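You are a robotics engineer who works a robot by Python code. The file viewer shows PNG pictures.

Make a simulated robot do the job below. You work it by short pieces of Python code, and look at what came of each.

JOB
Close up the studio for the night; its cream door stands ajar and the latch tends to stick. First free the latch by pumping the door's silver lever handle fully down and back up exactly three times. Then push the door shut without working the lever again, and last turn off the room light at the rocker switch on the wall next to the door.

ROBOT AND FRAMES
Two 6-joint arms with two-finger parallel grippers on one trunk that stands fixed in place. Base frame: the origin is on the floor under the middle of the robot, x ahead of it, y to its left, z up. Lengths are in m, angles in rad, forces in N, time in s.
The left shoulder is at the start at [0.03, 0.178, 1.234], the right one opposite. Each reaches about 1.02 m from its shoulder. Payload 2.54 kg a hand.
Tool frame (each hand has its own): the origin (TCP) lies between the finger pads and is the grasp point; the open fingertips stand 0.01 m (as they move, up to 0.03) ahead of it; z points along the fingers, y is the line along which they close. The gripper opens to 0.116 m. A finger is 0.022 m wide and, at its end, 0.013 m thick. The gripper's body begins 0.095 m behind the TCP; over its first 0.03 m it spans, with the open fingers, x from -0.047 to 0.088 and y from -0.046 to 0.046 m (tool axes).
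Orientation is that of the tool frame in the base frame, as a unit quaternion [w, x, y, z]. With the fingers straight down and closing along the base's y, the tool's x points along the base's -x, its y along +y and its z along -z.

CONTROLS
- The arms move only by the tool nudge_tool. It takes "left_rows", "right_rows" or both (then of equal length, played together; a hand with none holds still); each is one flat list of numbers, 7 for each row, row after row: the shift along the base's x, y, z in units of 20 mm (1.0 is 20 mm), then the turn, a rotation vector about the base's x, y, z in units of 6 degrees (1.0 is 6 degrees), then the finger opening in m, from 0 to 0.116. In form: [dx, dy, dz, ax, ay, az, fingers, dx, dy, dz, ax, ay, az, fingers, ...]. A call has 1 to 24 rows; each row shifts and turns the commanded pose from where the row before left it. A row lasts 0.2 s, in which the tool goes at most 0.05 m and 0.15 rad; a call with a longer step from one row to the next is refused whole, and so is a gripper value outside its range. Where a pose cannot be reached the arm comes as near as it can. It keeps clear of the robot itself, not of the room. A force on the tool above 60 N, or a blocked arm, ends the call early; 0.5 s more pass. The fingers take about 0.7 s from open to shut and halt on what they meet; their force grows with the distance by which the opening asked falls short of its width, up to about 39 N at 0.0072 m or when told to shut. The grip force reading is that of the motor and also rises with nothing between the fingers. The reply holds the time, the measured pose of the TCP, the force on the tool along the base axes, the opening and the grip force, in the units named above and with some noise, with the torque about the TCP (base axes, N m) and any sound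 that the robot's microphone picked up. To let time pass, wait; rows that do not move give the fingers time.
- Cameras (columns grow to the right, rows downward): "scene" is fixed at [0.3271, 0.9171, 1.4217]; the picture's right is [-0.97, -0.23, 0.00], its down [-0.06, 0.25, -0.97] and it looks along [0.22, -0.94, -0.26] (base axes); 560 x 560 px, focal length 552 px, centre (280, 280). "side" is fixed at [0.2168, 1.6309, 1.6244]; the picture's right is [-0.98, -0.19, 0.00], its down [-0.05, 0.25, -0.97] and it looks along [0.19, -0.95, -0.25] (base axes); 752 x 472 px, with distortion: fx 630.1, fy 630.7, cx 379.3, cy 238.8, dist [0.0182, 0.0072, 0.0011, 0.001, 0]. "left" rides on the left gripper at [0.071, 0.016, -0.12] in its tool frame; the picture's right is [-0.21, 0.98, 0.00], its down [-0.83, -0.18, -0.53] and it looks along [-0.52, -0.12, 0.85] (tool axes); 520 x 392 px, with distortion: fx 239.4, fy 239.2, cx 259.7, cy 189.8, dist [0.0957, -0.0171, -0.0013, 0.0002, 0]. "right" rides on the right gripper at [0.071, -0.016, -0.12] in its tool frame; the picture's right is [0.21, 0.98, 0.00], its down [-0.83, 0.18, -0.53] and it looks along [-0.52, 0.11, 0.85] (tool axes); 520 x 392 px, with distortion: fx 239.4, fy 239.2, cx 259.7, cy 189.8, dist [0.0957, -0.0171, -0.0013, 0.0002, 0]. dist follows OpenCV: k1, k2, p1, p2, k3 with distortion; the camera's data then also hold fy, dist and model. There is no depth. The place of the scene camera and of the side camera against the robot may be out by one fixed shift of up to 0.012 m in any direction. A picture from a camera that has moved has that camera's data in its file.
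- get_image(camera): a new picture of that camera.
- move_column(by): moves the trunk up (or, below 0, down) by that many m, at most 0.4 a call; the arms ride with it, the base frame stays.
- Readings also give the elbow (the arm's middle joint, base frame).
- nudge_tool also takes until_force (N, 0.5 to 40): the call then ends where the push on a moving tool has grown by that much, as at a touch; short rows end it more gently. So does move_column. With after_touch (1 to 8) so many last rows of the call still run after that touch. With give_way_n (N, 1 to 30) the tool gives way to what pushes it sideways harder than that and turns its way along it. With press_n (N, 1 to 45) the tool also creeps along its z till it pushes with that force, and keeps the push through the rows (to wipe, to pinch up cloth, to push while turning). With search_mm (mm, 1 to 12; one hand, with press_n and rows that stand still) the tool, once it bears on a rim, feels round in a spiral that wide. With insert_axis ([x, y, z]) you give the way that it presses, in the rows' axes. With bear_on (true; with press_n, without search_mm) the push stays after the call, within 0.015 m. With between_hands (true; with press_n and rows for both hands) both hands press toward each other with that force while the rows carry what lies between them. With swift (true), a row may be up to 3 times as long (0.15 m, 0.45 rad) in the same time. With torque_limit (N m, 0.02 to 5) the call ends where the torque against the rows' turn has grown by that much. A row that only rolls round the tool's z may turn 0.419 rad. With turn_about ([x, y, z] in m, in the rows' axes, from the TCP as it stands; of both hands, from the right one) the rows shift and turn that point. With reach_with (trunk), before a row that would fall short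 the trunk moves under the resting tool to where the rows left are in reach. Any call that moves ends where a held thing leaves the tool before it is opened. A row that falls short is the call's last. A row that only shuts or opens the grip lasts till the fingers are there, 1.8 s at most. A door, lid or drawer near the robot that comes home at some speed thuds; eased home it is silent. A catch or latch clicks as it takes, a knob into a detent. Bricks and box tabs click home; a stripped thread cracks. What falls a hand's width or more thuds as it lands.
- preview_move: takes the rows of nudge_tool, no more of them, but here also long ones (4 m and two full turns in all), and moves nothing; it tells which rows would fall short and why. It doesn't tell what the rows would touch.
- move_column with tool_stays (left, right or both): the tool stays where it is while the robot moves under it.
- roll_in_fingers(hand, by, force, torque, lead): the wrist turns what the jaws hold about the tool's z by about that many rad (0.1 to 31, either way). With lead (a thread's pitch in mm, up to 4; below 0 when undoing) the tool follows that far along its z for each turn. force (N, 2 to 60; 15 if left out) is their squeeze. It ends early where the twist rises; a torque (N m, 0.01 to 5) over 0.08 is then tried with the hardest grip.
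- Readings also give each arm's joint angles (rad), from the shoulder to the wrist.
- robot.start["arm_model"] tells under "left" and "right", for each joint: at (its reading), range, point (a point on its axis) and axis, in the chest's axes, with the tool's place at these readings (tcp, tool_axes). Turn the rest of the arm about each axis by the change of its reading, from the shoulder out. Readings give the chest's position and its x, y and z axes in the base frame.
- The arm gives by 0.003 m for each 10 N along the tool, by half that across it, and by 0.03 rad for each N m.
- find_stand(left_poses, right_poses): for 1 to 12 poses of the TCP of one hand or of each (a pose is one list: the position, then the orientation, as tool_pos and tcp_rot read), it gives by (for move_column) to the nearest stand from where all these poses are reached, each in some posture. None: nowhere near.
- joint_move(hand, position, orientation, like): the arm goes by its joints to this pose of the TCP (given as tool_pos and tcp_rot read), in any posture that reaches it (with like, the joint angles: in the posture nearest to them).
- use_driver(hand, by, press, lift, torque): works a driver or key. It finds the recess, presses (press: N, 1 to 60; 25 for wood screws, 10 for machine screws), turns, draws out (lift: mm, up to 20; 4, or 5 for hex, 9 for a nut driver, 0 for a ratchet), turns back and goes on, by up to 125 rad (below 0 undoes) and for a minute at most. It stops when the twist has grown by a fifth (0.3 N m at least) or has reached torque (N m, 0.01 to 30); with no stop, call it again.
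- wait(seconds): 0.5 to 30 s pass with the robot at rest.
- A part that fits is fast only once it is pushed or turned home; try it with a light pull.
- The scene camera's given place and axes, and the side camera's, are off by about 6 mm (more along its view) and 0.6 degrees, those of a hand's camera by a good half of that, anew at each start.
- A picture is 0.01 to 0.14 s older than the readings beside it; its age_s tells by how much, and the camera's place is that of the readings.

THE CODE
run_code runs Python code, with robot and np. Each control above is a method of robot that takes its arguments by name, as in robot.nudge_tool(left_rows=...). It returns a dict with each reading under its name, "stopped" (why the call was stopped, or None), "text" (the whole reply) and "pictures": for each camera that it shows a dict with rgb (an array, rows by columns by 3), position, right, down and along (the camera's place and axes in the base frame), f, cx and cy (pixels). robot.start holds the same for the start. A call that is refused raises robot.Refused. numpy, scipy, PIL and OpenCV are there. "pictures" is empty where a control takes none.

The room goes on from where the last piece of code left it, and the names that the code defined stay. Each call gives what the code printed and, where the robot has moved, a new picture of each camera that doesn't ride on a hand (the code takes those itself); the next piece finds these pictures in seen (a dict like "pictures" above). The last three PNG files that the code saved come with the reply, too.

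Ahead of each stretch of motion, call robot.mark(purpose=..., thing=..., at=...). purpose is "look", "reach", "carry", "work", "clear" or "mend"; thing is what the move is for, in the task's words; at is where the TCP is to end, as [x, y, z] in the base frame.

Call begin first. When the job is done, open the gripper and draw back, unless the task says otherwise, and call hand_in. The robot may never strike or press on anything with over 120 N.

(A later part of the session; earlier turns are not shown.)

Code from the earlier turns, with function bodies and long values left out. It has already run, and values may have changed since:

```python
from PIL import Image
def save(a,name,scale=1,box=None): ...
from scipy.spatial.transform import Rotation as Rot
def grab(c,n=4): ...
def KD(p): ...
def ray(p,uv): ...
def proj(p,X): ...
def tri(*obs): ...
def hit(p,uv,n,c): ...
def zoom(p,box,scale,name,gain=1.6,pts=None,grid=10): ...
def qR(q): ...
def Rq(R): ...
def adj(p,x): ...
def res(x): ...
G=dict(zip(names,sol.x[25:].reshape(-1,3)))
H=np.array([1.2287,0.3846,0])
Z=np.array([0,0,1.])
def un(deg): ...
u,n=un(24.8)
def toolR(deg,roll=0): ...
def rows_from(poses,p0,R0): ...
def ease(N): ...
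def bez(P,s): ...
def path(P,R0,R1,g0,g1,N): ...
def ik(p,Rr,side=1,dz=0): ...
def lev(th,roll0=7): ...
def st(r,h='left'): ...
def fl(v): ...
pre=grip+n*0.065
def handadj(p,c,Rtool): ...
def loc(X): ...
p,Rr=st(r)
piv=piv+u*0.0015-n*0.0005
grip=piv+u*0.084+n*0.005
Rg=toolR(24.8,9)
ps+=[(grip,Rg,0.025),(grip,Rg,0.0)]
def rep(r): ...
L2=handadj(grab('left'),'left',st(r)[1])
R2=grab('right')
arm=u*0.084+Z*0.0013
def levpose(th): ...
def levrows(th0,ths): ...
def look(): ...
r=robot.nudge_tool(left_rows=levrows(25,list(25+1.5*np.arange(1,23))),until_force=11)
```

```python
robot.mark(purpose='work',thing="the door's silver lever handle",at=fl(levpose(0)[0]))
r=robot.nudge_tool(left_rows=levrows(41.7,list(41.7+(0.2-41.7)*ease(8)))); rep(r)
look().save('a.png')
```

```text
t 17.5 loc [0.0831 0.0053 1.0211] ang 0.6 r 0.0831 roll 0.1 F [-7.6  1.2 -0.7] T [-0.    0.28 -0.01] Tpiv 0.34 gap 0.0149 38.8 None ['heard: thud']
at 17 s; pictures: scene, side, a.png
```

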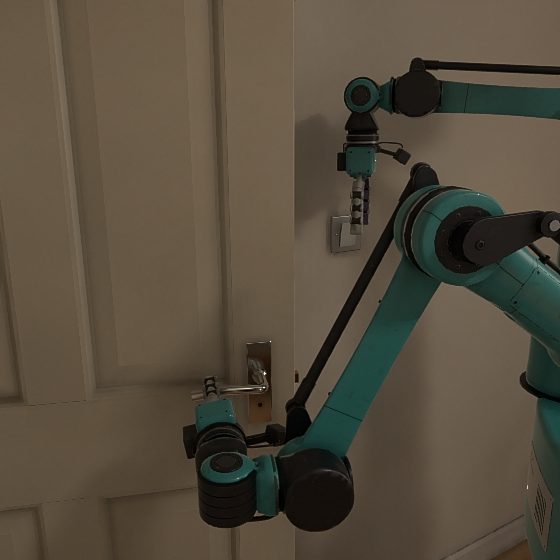

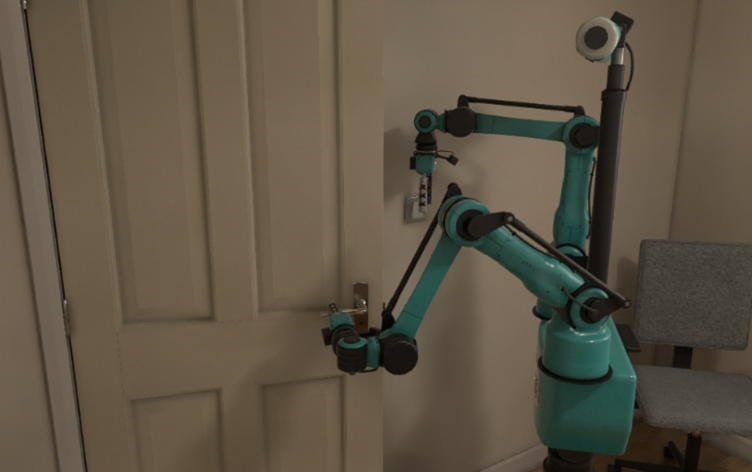

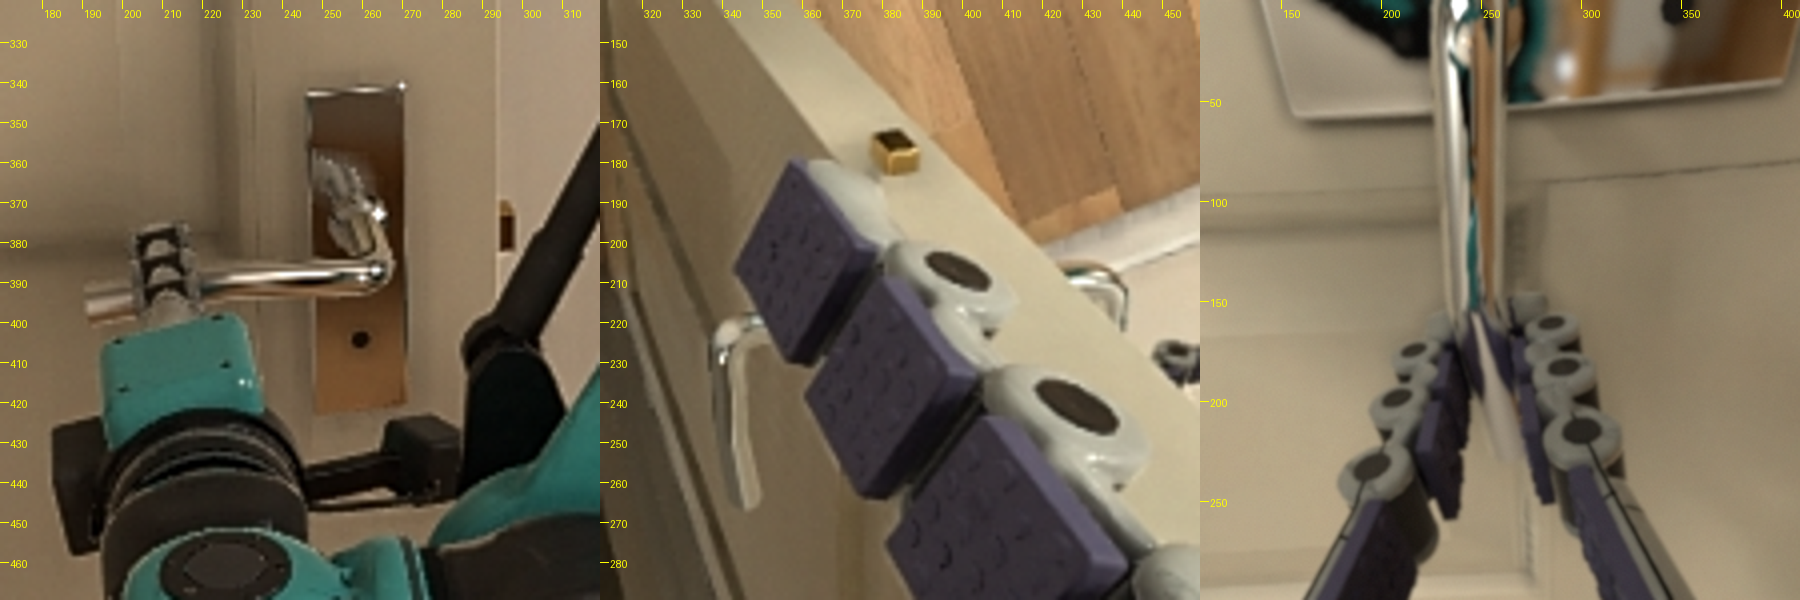

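```python
robot.mark(purpose='work',thing="the door's silver lever handle",at=fl(levpose(42)[0]))
down=[2,7,14,22,29,35,39,41.5,43,43.7]
r=robot.nudge_tool(left_rows=levrows(0.2,down)); rep(r)
look().save('a.png')
```

```text
t 19.7 loc [0.0648 0.0057 0.9662] ang 40.7 r 0.0856 roll 41.5 F [ 6.1 -0.5  8.5] T [-0.05 -0.98  0.13] Tpiv -1.87 gap 0.0149 38.7 None []
at 20 s; pictures: scene, side, a.png
```

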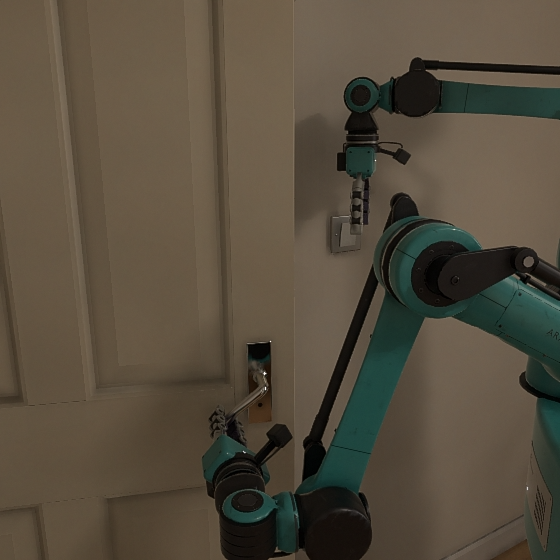

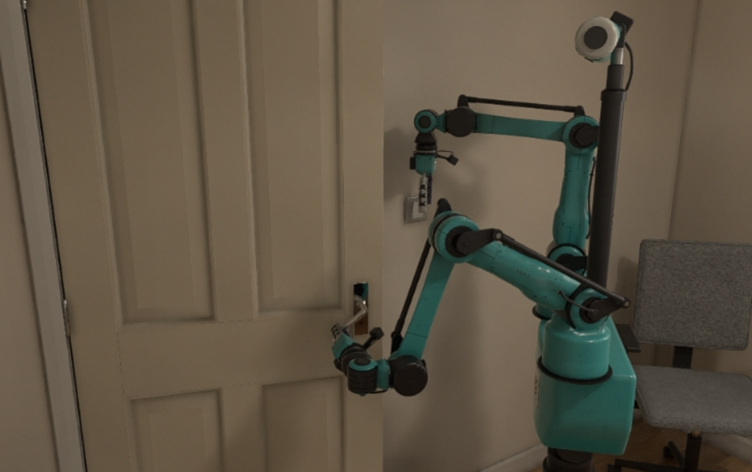

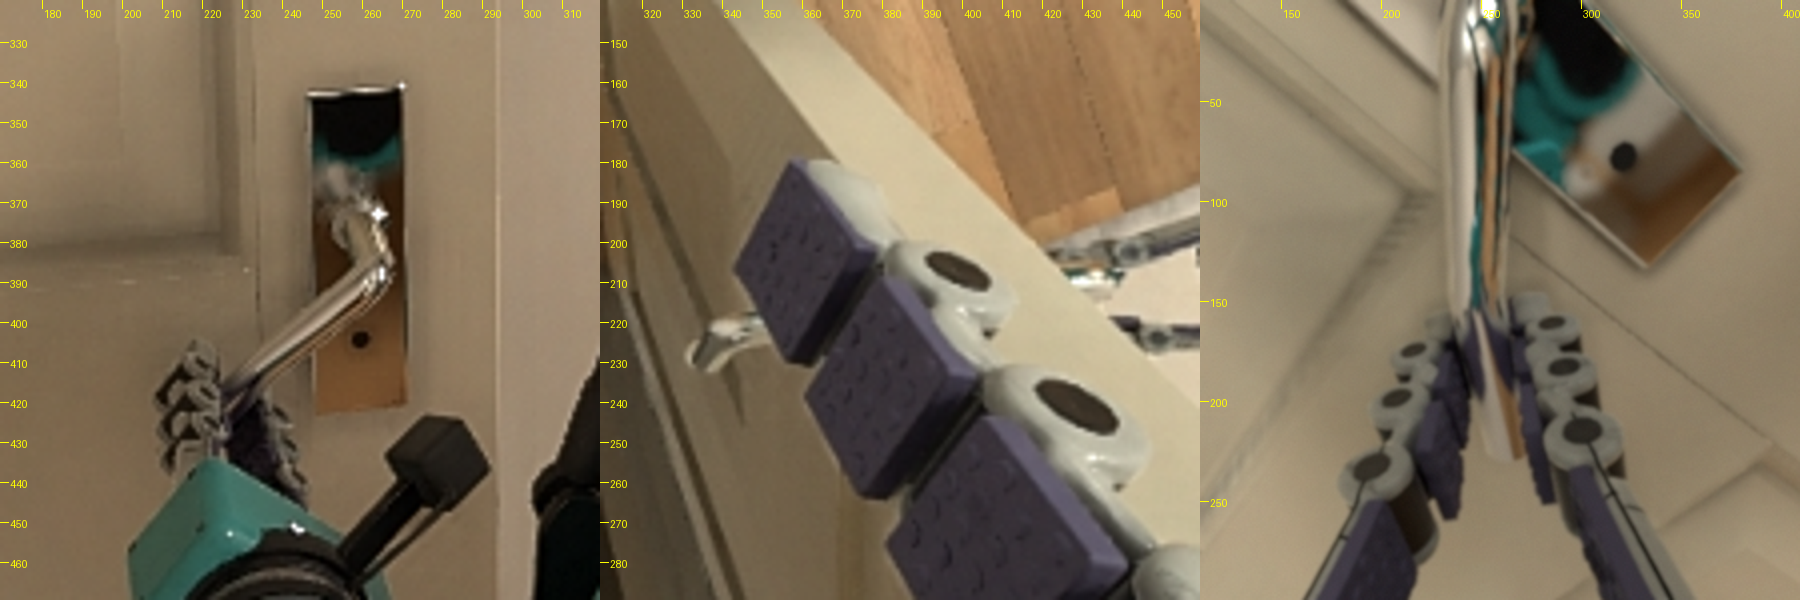

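```python
up=[41,36,29,21,14,8.5,5,3,1.5,0.4]
robot.mark(purpose='work',thing="the door's silver lever handle",at=fl(levpose(0)[0]))
r=robot.nudge_tool(left_rows=levrows(43.7,up)); rep(r); look().save('a.png')
assert r['stopped'] is None
robot.mark(purpose='work',thing="the door's silver lever handle",at=fl(levpose(42)[0]))
down=[2,7,14,22,29,35,39,41.3,42.6,43.2]
r=robot.nudge_tool(left_rows=levrows(0.4,down)); rep(r); look().save('b.png')
assert r['stopped'] is None
robot.mark(purpose='work',thing="the door's silver lever handle",at=fl(levpose(0)[0]))
r=robot.nudge_tool(left_rows=levrows(43.2,up)); rep(r); look().save('c.png')
```

```text
t 22.0 loc [0.0825 0.005  1.0198] ang 1.5 r 0.0825 roll 0.2 F [-4.9 -0.3 -3. ] T [-0.02  0.16  0.07] Tpiv 0.42 gap 0.0149 39.0 None ['heard: thud']
t 24.3 loc [0.0634 0.0042 0.9671] ang 40.9 r 0.0839 roll 41.3 F [ 2.6 -0.   6.4] T [ 0.04 -0.82  0.18] Tpiv -1.37 gap 0.0149 38.8 None []
t 26.6 loc [0.0831 0.0057 1.021 ] ang 0.7 r 0.0831 roll 0.3 F [-5.1  0.6 -0.3] T [0.04 0.14 0.05] Tpiv 0.17 gap 0.0149 38.9 None ['heard: thud']
at 27 s; pictures: scene, side, a.png, b.png, c.png
```

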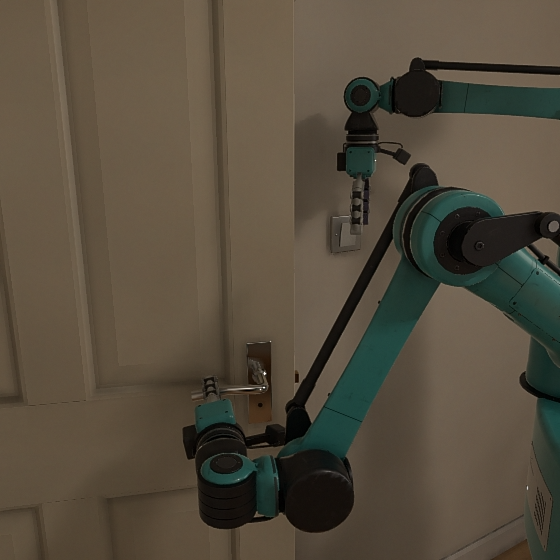

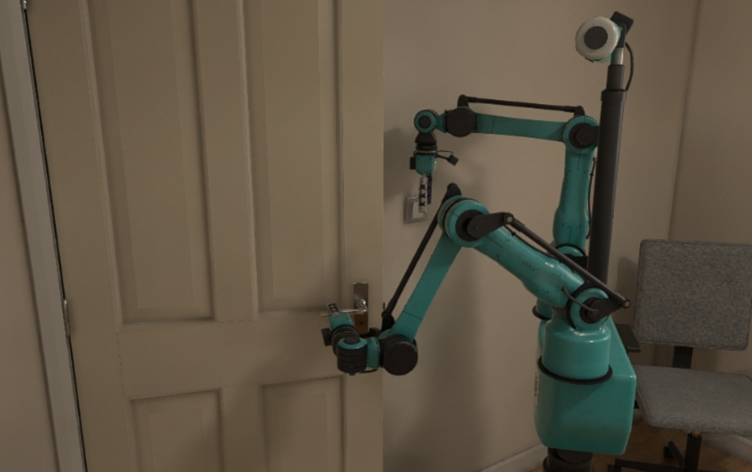

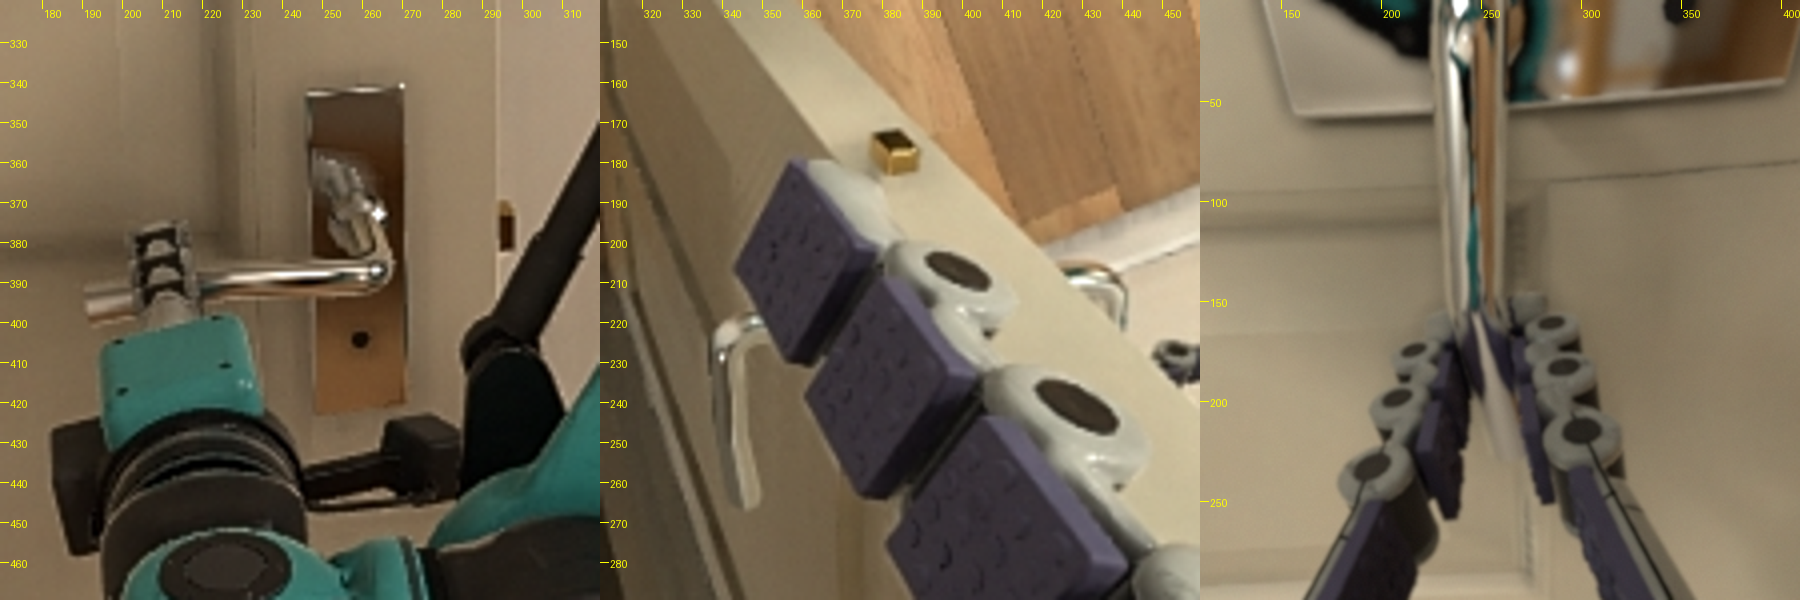

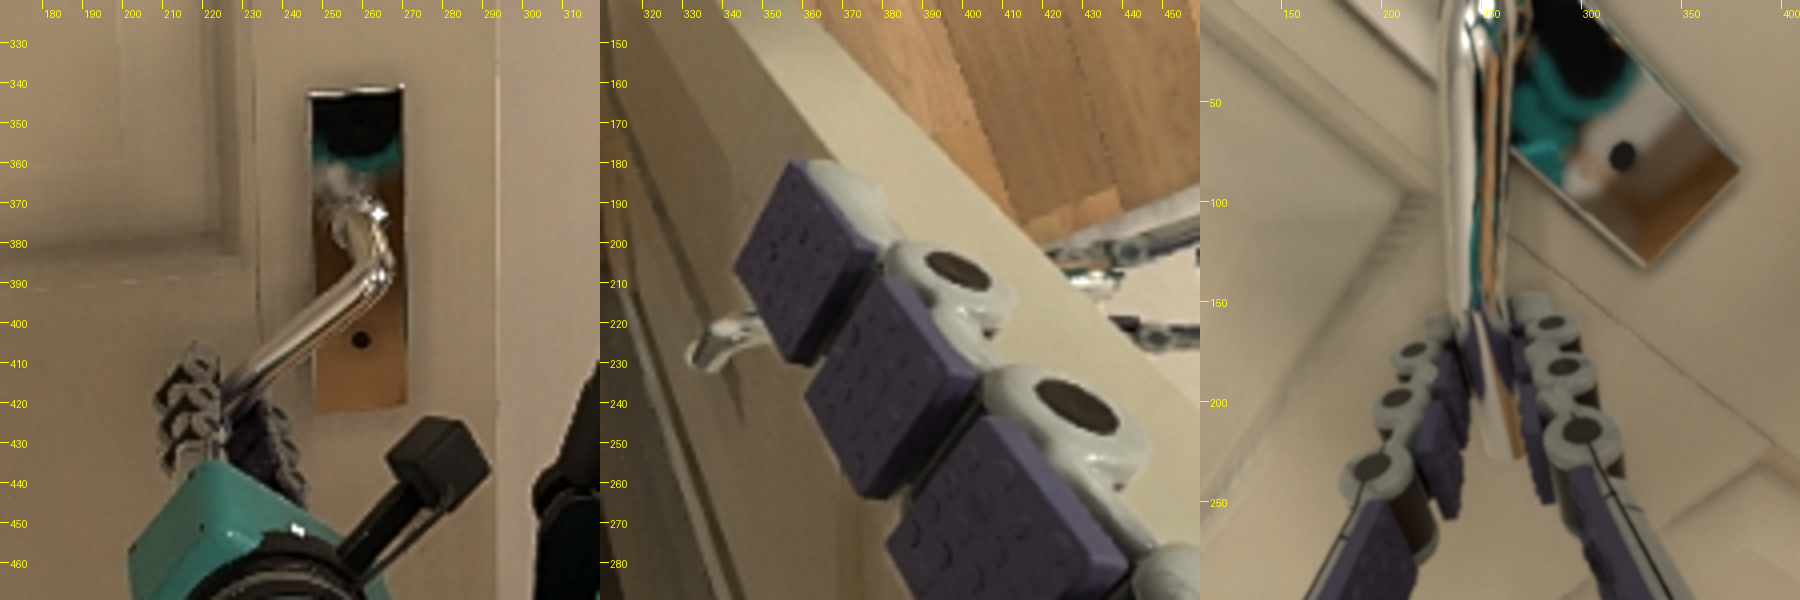

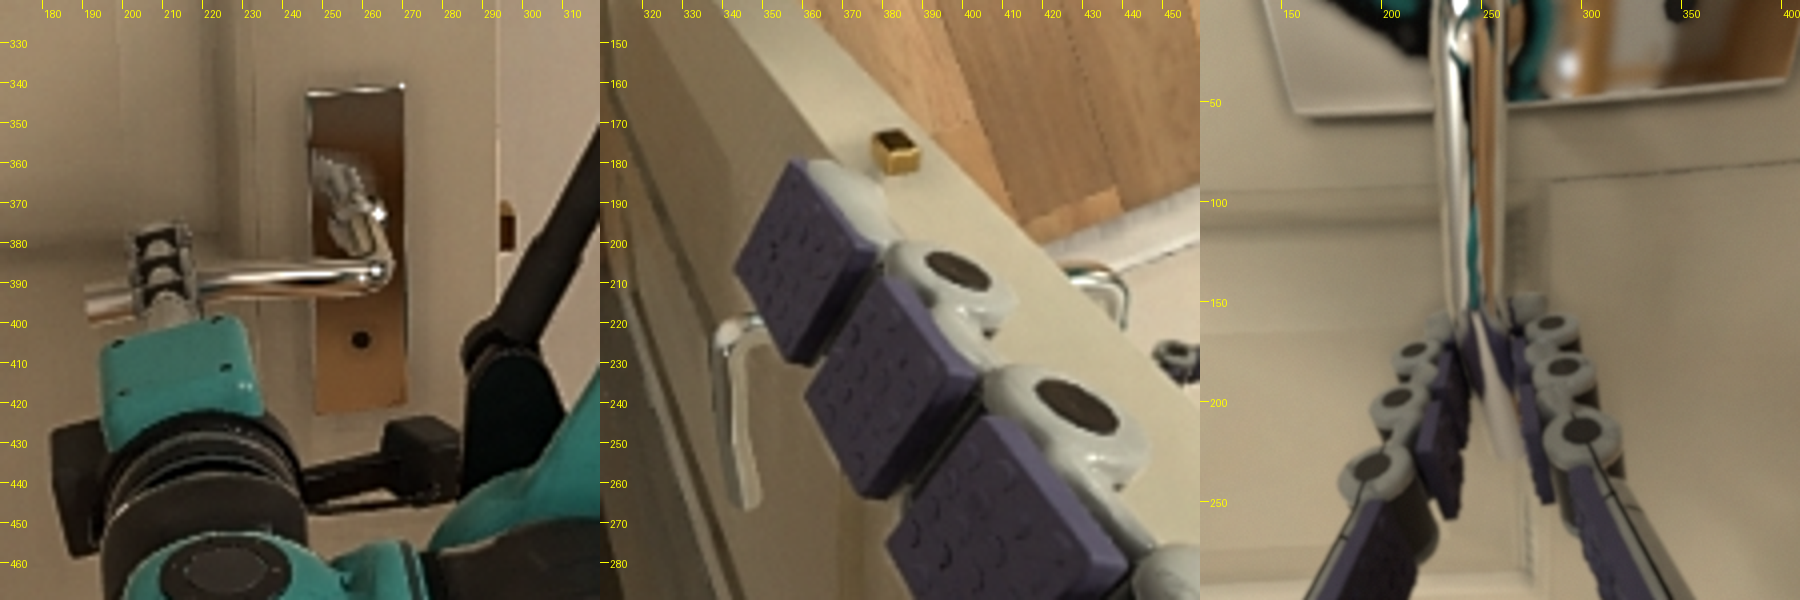

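```python
p,Rr=st(r)
back=p+n*0.035
robot.mark(purpose='clear',thing="the door's silver lever handle",at=fl(back))
ps=[(p,Rr,0.04),(p+n*0.005,Rr,0.045),(p+n*0.018,Rr,0.045),(back,Rr,0.045)]
Rd=toolR(24.8,0)
push0=piv-n*0.026; push0[2]=1.125
P=[back,back+n*0.02+Z*0.03,push0+n*0.075+u*0.005,push0]
ss=[0.1,0.22,0.36,0.5,0.63,0.75,0.85,0.92,0.97,1.0]
rv=(Rd*Rr.inv()).as_rotvec()
ps2=[(bez(P,s),Rot.from_rotvec(rv*s)*Rr,max(0,0.045*(1-max(0,s-0.1)/0.7))) for s in ss]
def door(a):
    Q=Rot.from_rotvec(Z*np.radians(a)); return (H+Q.apply(push0-H),Q*Rd,0.0)
for q in ps2: print(loc(q[0]),round(q[2],3))
pv=robot.preview_move(left_rows=rows_from(ps+ps2+[door(a) for a in range(3,25,3)],p,Rr))['text']; print(pv)
assert 'every row' in pv
r=robot.nudge_tool(left_rows=rows_from(ps,p,Rr)); rep(r)
assert r['stopped'] is None
robot.mark(purpose='reach',thing="the cream door",at=fl(push0))
r=robot.nudge_tool(left_rows=rows_from(ps2,back,Rr)); rep(r)
look().save('a.png')
```

```text
[0.0809 0.0458 1.0312] 0.045
[0.0733 0.049  1.0459] 0.037
[0.0598 0.0485 1.065 ] 0.028
[0.0434 0.043  1.0842] 0.019
[0.0279 0.0329 1.1006] 0.011
[0.0151 0.0189 1.113 ] 0.003
[0.0067 0.0036 1.1204] 0
[ 0.0025 -0.0092  1.1236] 0
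[ 0.0006 -0.0194  1.1248] 0
[ 0.    -0.026  1.125] 0
every row is in reach
t 29.2 loc [0.0846 0.0396 1.0225] ang -0.3 r 0.0846 roll -0.1 F [-0.1 -0.7 -0.6] T [ 0.01 -0.04 -0.01] Tpiv 0.01 gap 0.0454 0.1 None []
t 31.7 loc [ 0.0008 -0.0249  1.1264] ang -89.5 r 0.1044 roll -9.2 F [-0.2 -0.5 -0.2] T [-0.02 -0.01  0.  ] Tpiv -0.04 gap 0.0002 32.1 None []
at 32 s; pictures: scene, side, a.png
```

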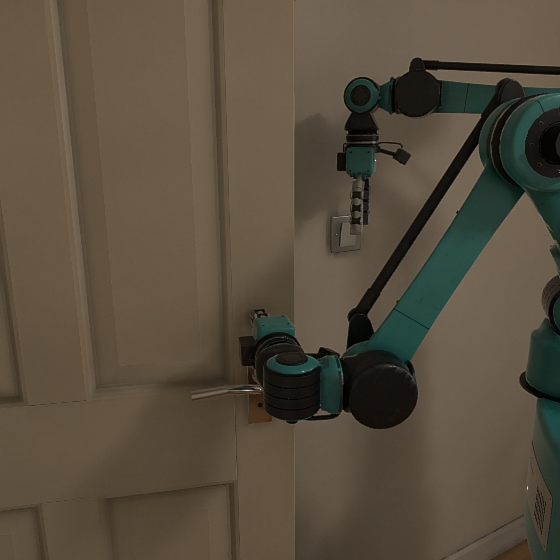

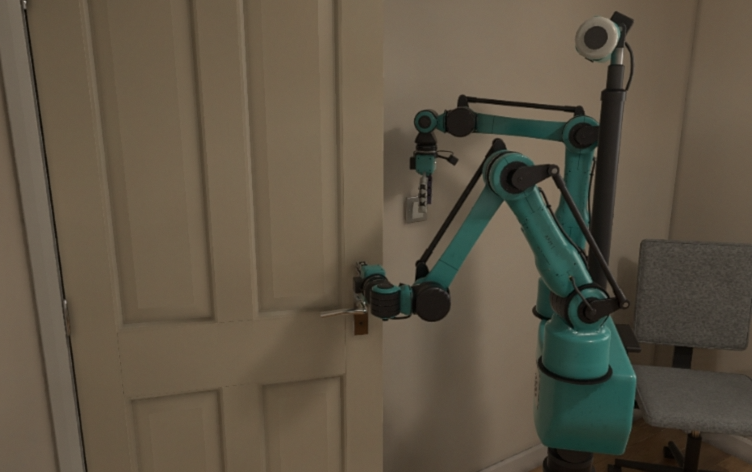

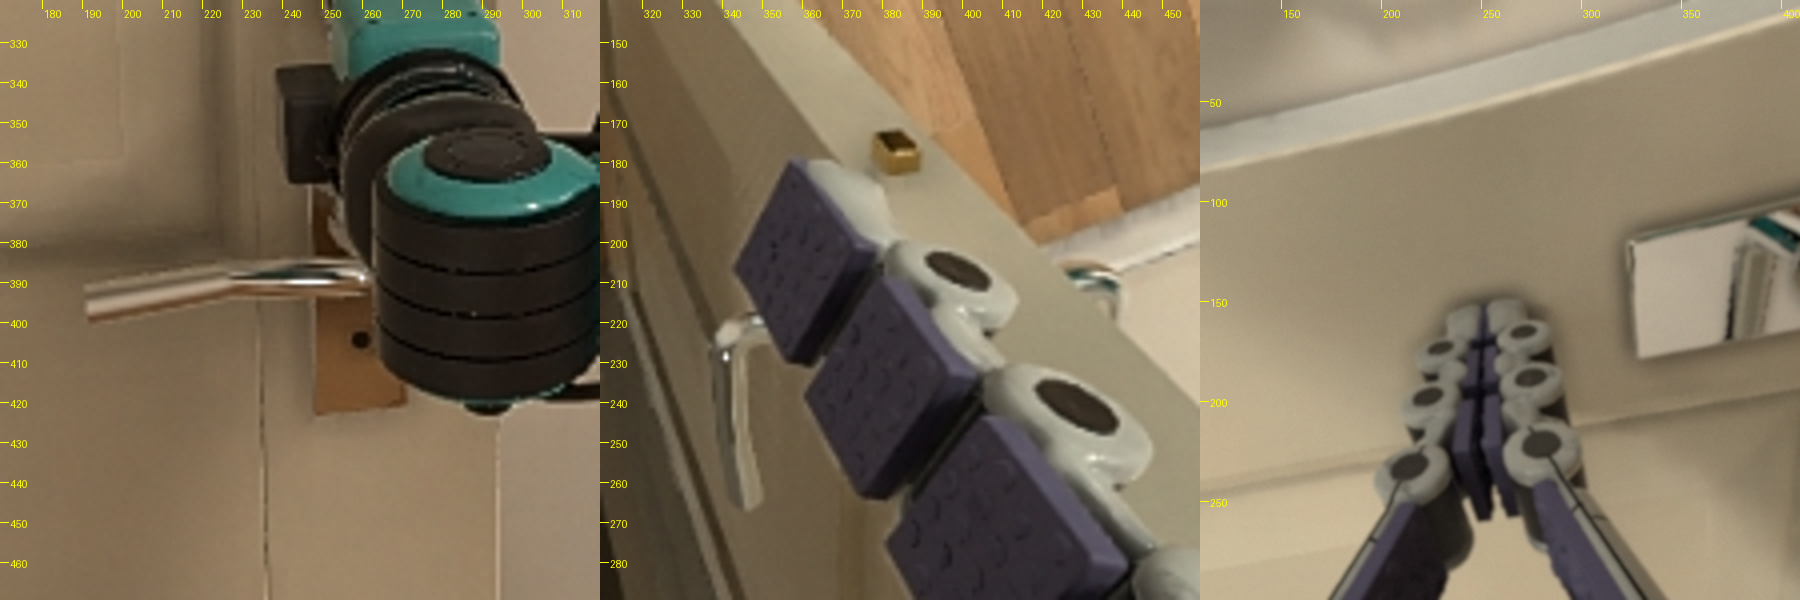

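```python
def doorrows(a0,As):
    a=door(a0); return rows_from([door(t) for t in As],a[0],a[1])
def repd(r):
    p,Rr=st(r); F=np.array(r['left_ft_force']); d=H-p; d0=H-push0
    a=np.degrees(np.arctan2(d[1],d[0])-np.arctan2(d0[1],d0[0]))
    print('t',r['clock'],p,'a',round(a,2),'F tool',np.round(Rr.inv().apply(F),1),r['stopped'],[l for l in r['text'].split('\n') if 'hear' in l.lower()]); return a
steps=[0.5,0.45,0.45,0.6,0.8,1.0,1.2,1.3,1.3,1.3,1.3,1.3,1.2,1.1,1.0,0.9,0.8,0.7,0.6,0.5]
As=np.cumsum(steps); print(As[-1])
robot.mark(purpose='work',thing="the cream door",at=fl(door(21.3)[0]))
r=robot.nudge_tool(left_rows=doorrows(0,As)); repd(r)
L3=handadj(grab('left'),'left',st(r)[1]); R3=handadj(grab('right'),'right',st(r,'right')[1])
zoom(L3,(0,0,520,392),2,'a.png',grid=50); zoom(R3,(0,0,520,392),2,'b.png',grid=50)
```

```text
18.3
t 36.8 [ 0.6914 -0.0902  1.1262] a 18.36 F tool [ 0.1 -1.2 -0.1] None []
at 37 s; pictures: scene, side, a.png, b.png
```

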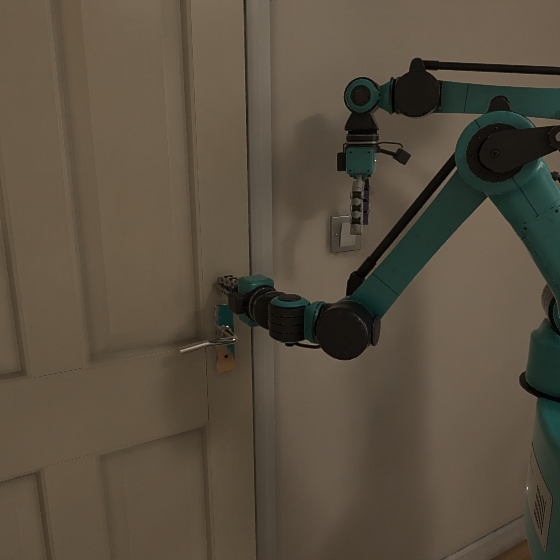

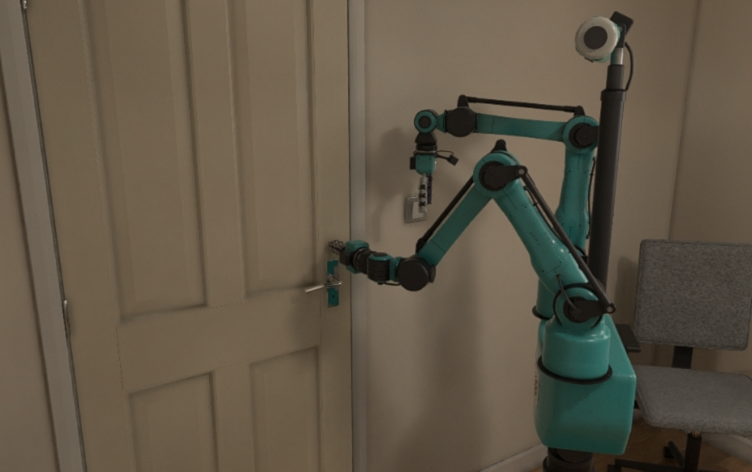

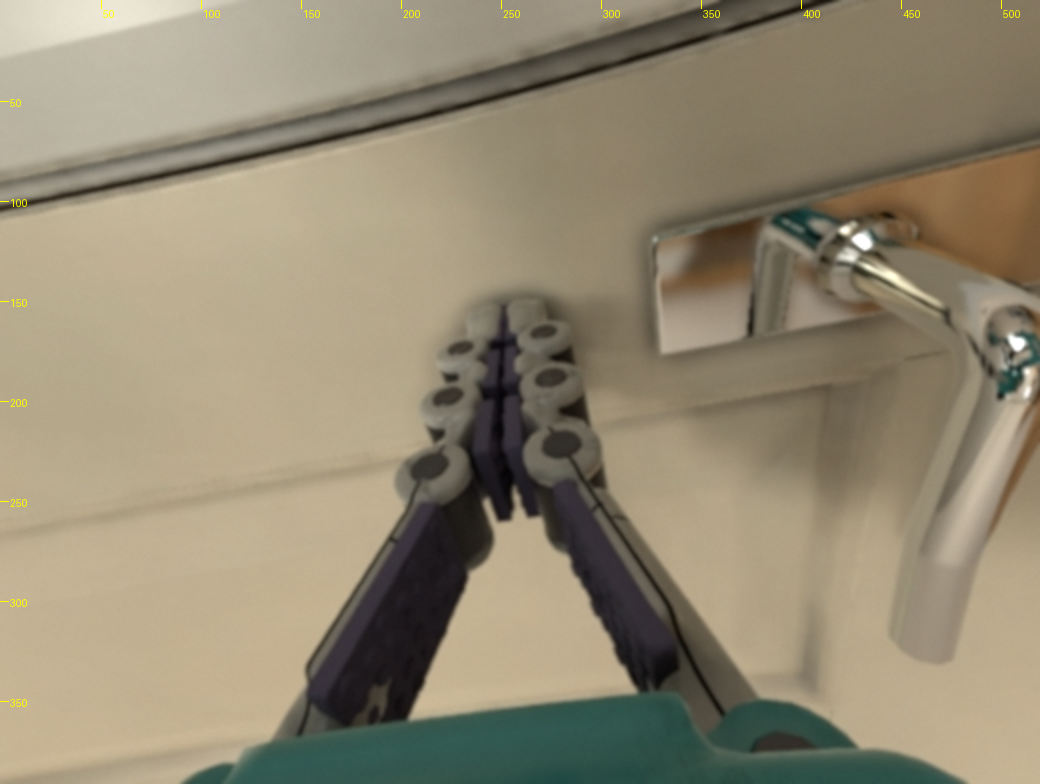

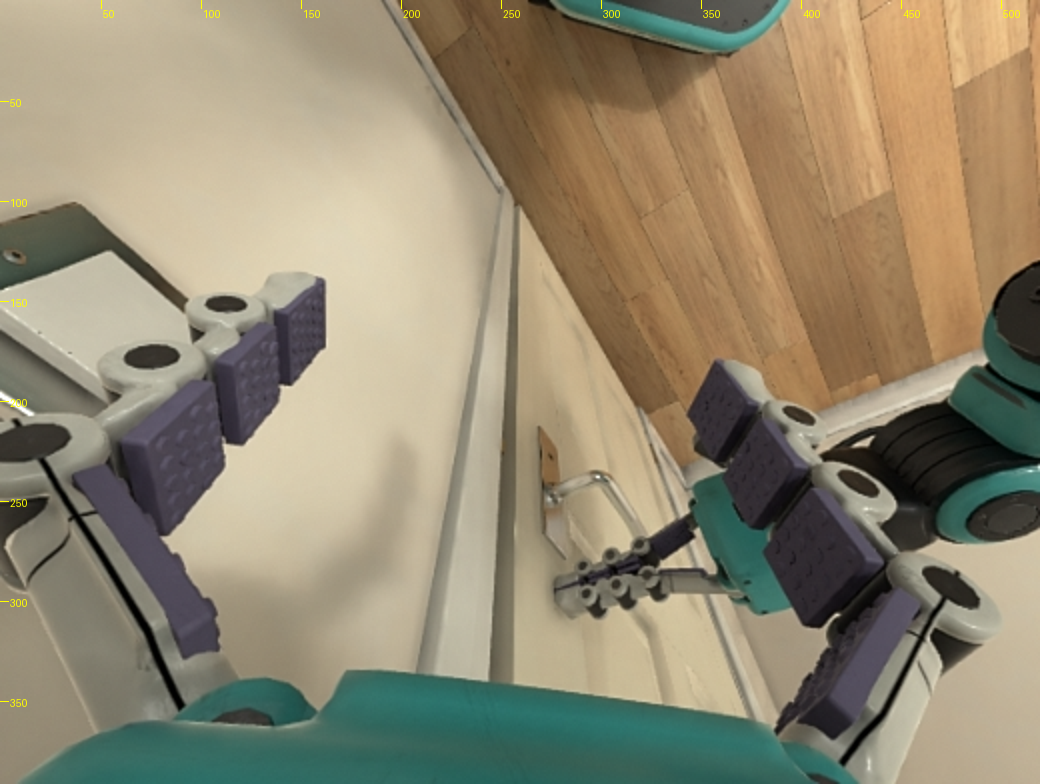

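```python
As=18.3+np.cumsum([0.35,0.35,0.3,0.3,0.25,0.25]+[0.2]*15); print(As[-1])
r=robot.nudge_tool(left_rows=doorrows(18.3,As),until_force=25); a=repd(r)
L4=handadj(grab('left'),'left',st(r)[1]); R4=handadj(grab('right'),'right',st(r,'right')[1])
zoom(L4,(0,0,520,392),2,'a.png',grid=50); zoom(R4,(0,0,520,392),2,'b.png',grid=50)
```

```text
23.1
t 38.8 [ 0.696  -0.0958  1.1259] a 18.94 F tool [-0.8 -1.5 -8.6] stopped in row 7 (left hand): the force on the tool changed by as much as was asked; the commanded pose now lies on the row's line, as far along as the tool got []
at 39 s; pictures: scene, side, a.png, b.png
```

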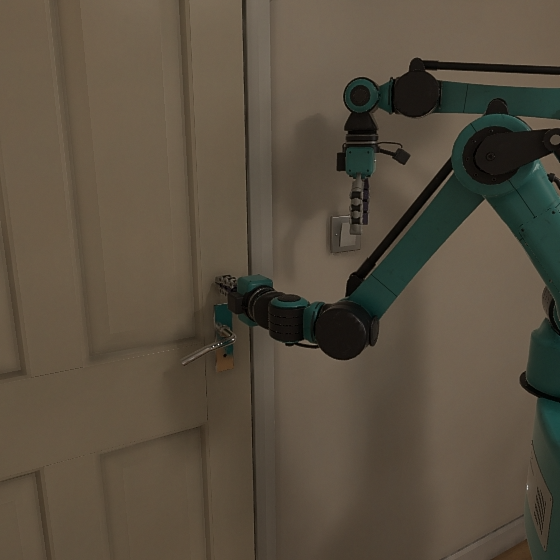

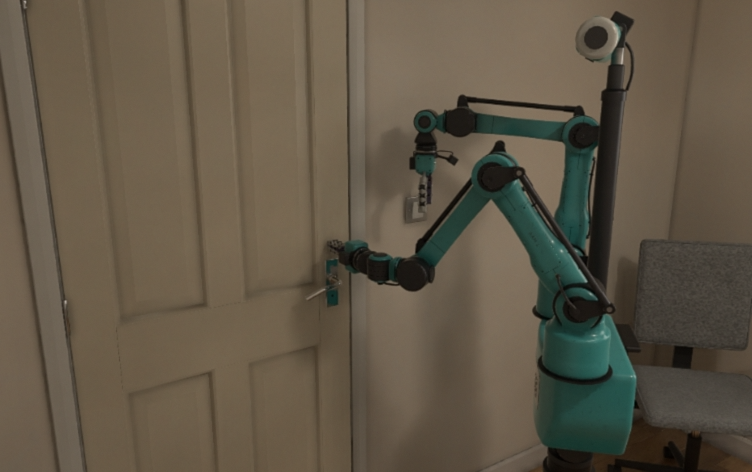

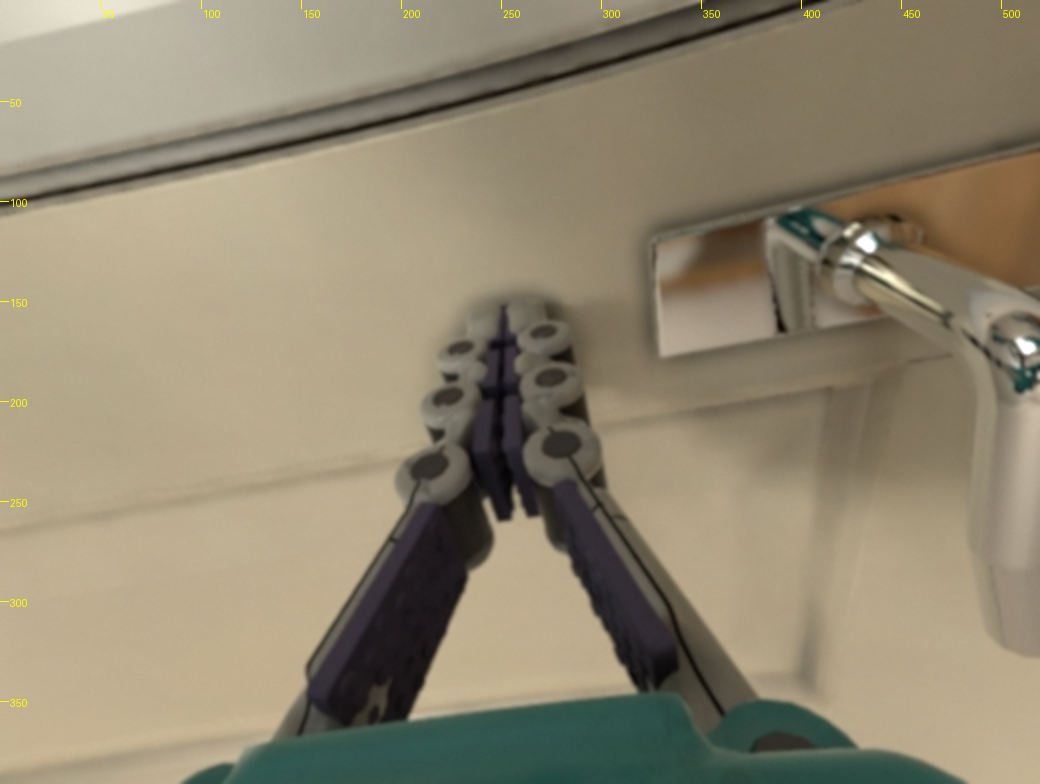

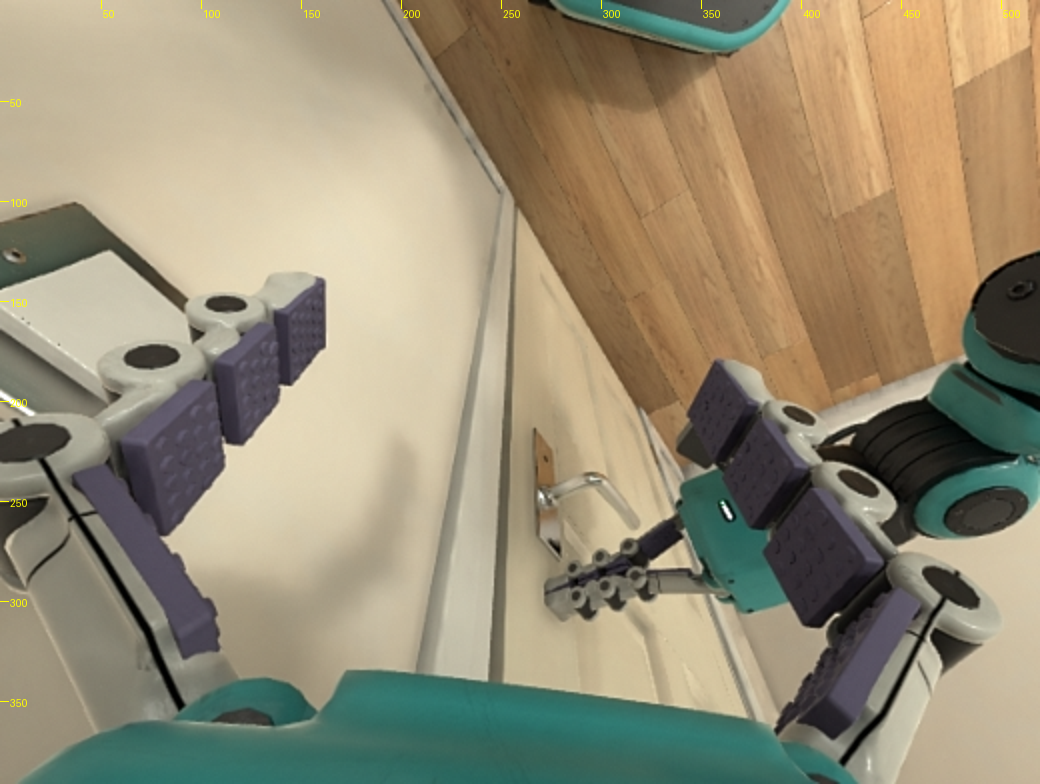

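```python
a0=19.1
As=a0+np.cumsum([0.17]*22); print(As[-1])
r=robot.nudge_tool(left_rows=doorrows(a0,As),until_force=38); a=repd(r)
L4=handadj(grab('left'),'left',st(r)[1]); R4=handadj(grab('right'),'right',st(r,'right')[1])
zoom(L4,(0,0,520,392),2,'a.png',grid=50); zoom(R4,(0,0,520,392),2,'b.png',grid=50)
```

```text
22.84
t 42.4 [ 0.7062 -0.1072  1.1268] a 20.16 F tool [ -0.5  -0.  -12. ] stopped in row 16 (left hand): the force on the tool changed by as much as was asked; the commanded pose now lies on the row's line, as far along as the tool got ['heard: click, thud']
at 42 s; pictures: scene, side, a.png, b.png
```

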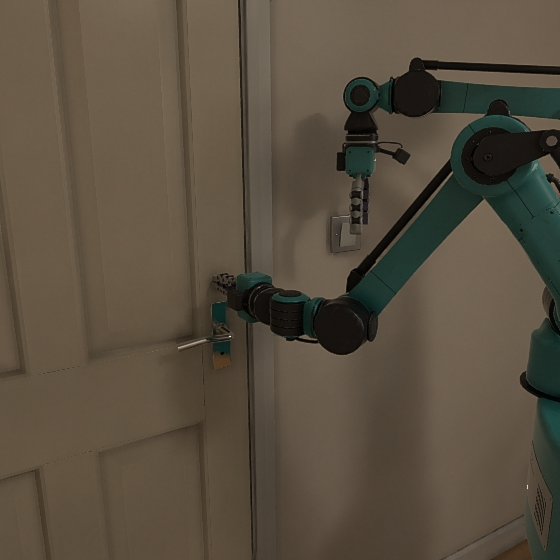

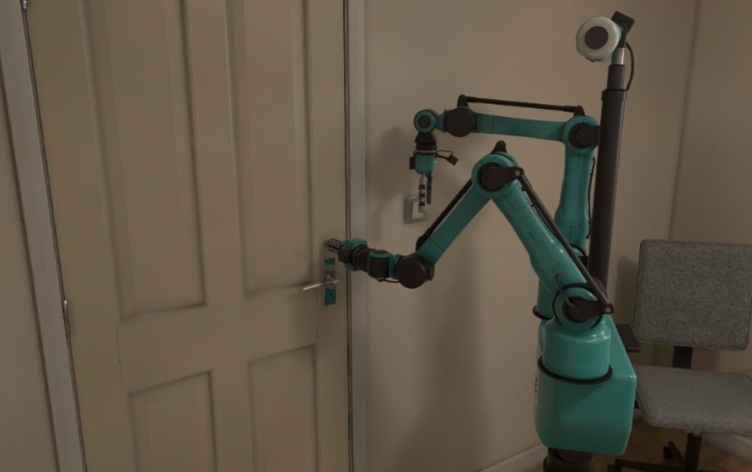

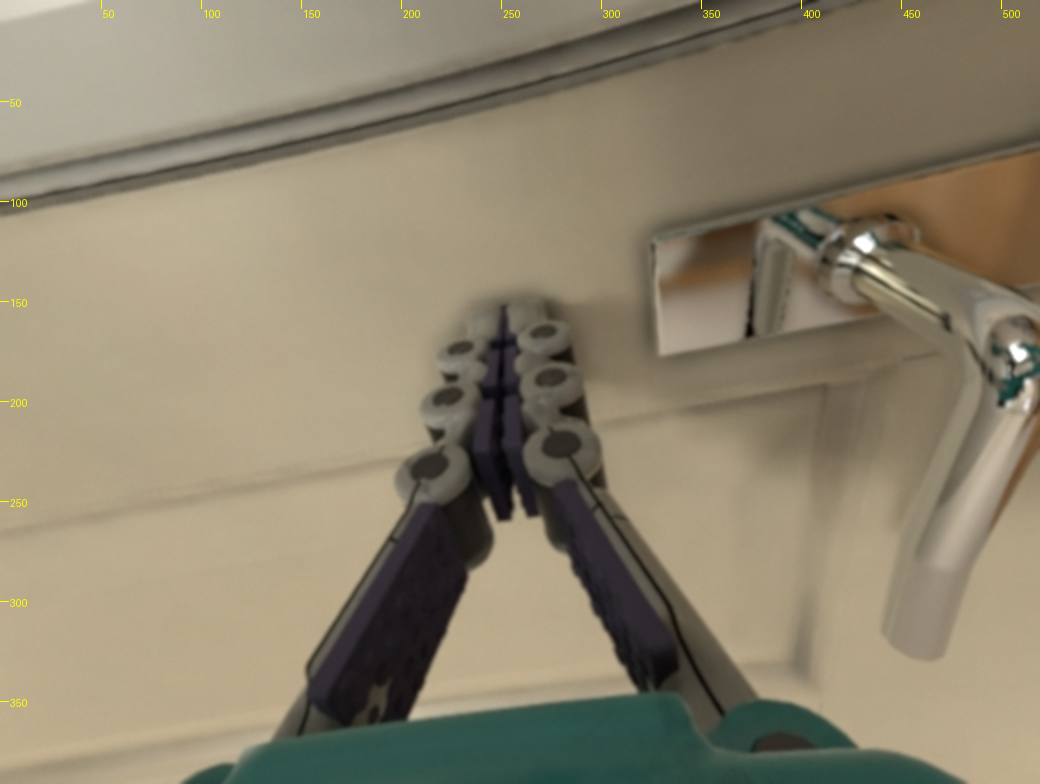

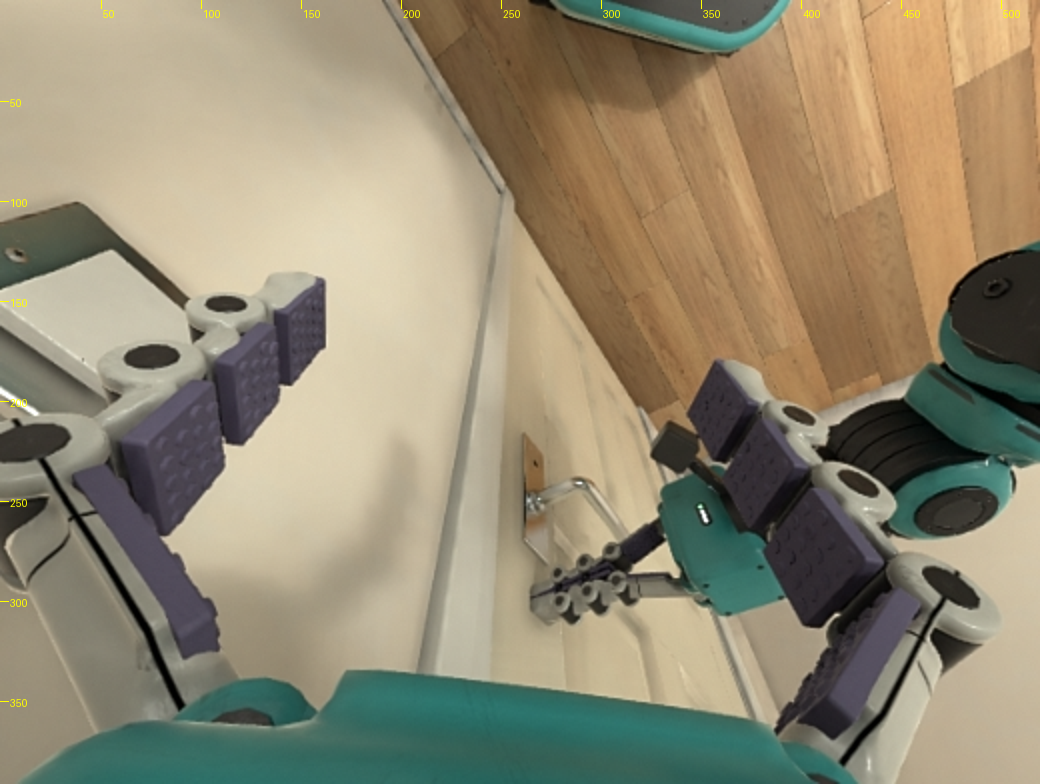

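```python
u2,n2=un(45.0)
p,Rr=st(r)
lend=p+n2*0.13+Z*0.01
ps=path([p,lend],Rr,Rr,0,0.1,7)
ps=[(a_,b_,(0.0 if i<2 else min(0.1,0.02*(i-1)))) for i,(a_,b_,_) in enumerate(ps)]
q,Rq0=st(r,'right')
pt=np.radians(38); zt=-n2*np.cos(pt)-Z*np.sin(pt); Rs=Rot.from_matrix(np.array([np.cross(u2,zt),u2,zt]).T)
top=(G['rTN']+G['rTF'])/2; bot=(G['rBN']+G['rBF'])/2
cpt=top+(bot-top)*0.17; tipoff=np.array([-0.010,0,0.018])
touch=cpt-Rs.apply(tipoff); spre=touch+n2*0.022
pr=path([q,(q+spre)/2+n2*0.02-u2*0.02,spre],Rq0,Rs,0.11,-0.015,14); pr=[(a_,b_,(g if g>0.012 else 0.0)) for a_,b_,g in pr]
rr=rows_from(pr,q,Rq0); print(np.linalg.norm(np.reshape(rr,(-1,7))[:,3:6],axis=1).max()*np.radians(6),cpt,touch,spre)
pv=robot.preview_move(right_rows=rows_from(pr+[(touch-n2*0.01,Rs,0),(touch+n2*0.09,Rs,0.1)],q,Rq0))['text']; print(pv)
robot.mark(purpose='clear',thing="the cream door",at=fl(lend))
r=robot.nudge_tool(left_rows=rows_from(ps,p,Rr)); repd(r)
assert 'every row' in pv
robot.mark(purpose='reach',thing="the rocker switch on the wall",at=fl(spre))
r=robot.nudge_tool(right_rows=rr); print(r['text'])
L5=handadj(grab('left'),'left',st(r)[1]); R5=handadj(grab('right'),'right',st(r,'right')[1])
zoom(L5,(0,0,520,392),2,'a.png',grid=50); zoom(R5,(0,0,520,392),2,'b.png',grid=50,pts=proj(R5,[G[k] for k in ['rTN','rTF','rBN','rBF','sTN','sBN','sBF']]+[cpt,st(r,'right')[0]+Rs.apply(tipoff)]))
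zoom(grab('scene'),(310,180,400,270),10,'c.png')
```

```text
0.13153716912379465 [ 0.4802 -0.3403  1.2105] [ 0.4658 -0.3259  1.2137] [ 0.4503 -0.3104  1.2137]
every row is in reach
t 44.3 [ 0.6187 -0.0177  1.1361] a 10.3 F tool [-0.1  0.7  0.1] None []
clock: 48.2
left_tool_pos: [0.6188, -0.0178, 1.1362]
left_tcp_rot: [0.286, -0.285, 0.649, -0.645]
left_ft_force: [-0.1, -0.2, -0.4]
left_ft_torque: [-0.04, 0.0, -0.03]
left_finger_gap: 0.1001
left_gripper_force: 0.1
left_joint angles: [-0.077, 0.431, 0.0, 2.637, 1.564, 0.661, 0.002]
left_elbow: [0.1764, 0.1684, 1.4276]
right_tool_pos: [0.4503, -0.31, 1.2153]
right_tcp_rot: [0.402, 0.342, 0.833, -0.167]
right_ft_force: [0.1, -0.4, 0.6]
right_ft_torque: [-0.01, -0.01, 0.02]
right_finger_gap: 0.0001
right_gripper_force: 32.6
right_joint angles: [-0.01, -0.405, 0.0, 1.754, -0.735, 0.988, 1.021]
right_elbow: [-0.1098, -0.1791, 1.4314]
right joints allow a turn about the tool's z of: [1.92, -4.014]
trunk travel left (down, up): [-0.152, 0.388]
chest position: [0.0029, -0.0004, 1.1036]
chest axes: [[1.0, 0.0, -0.0019], [0.0, 1.0, 0.0003], [0.0019, -0.0003, 1.0]]
at 48 s; pictures: scene, side, a.png, b.png, c.png
```

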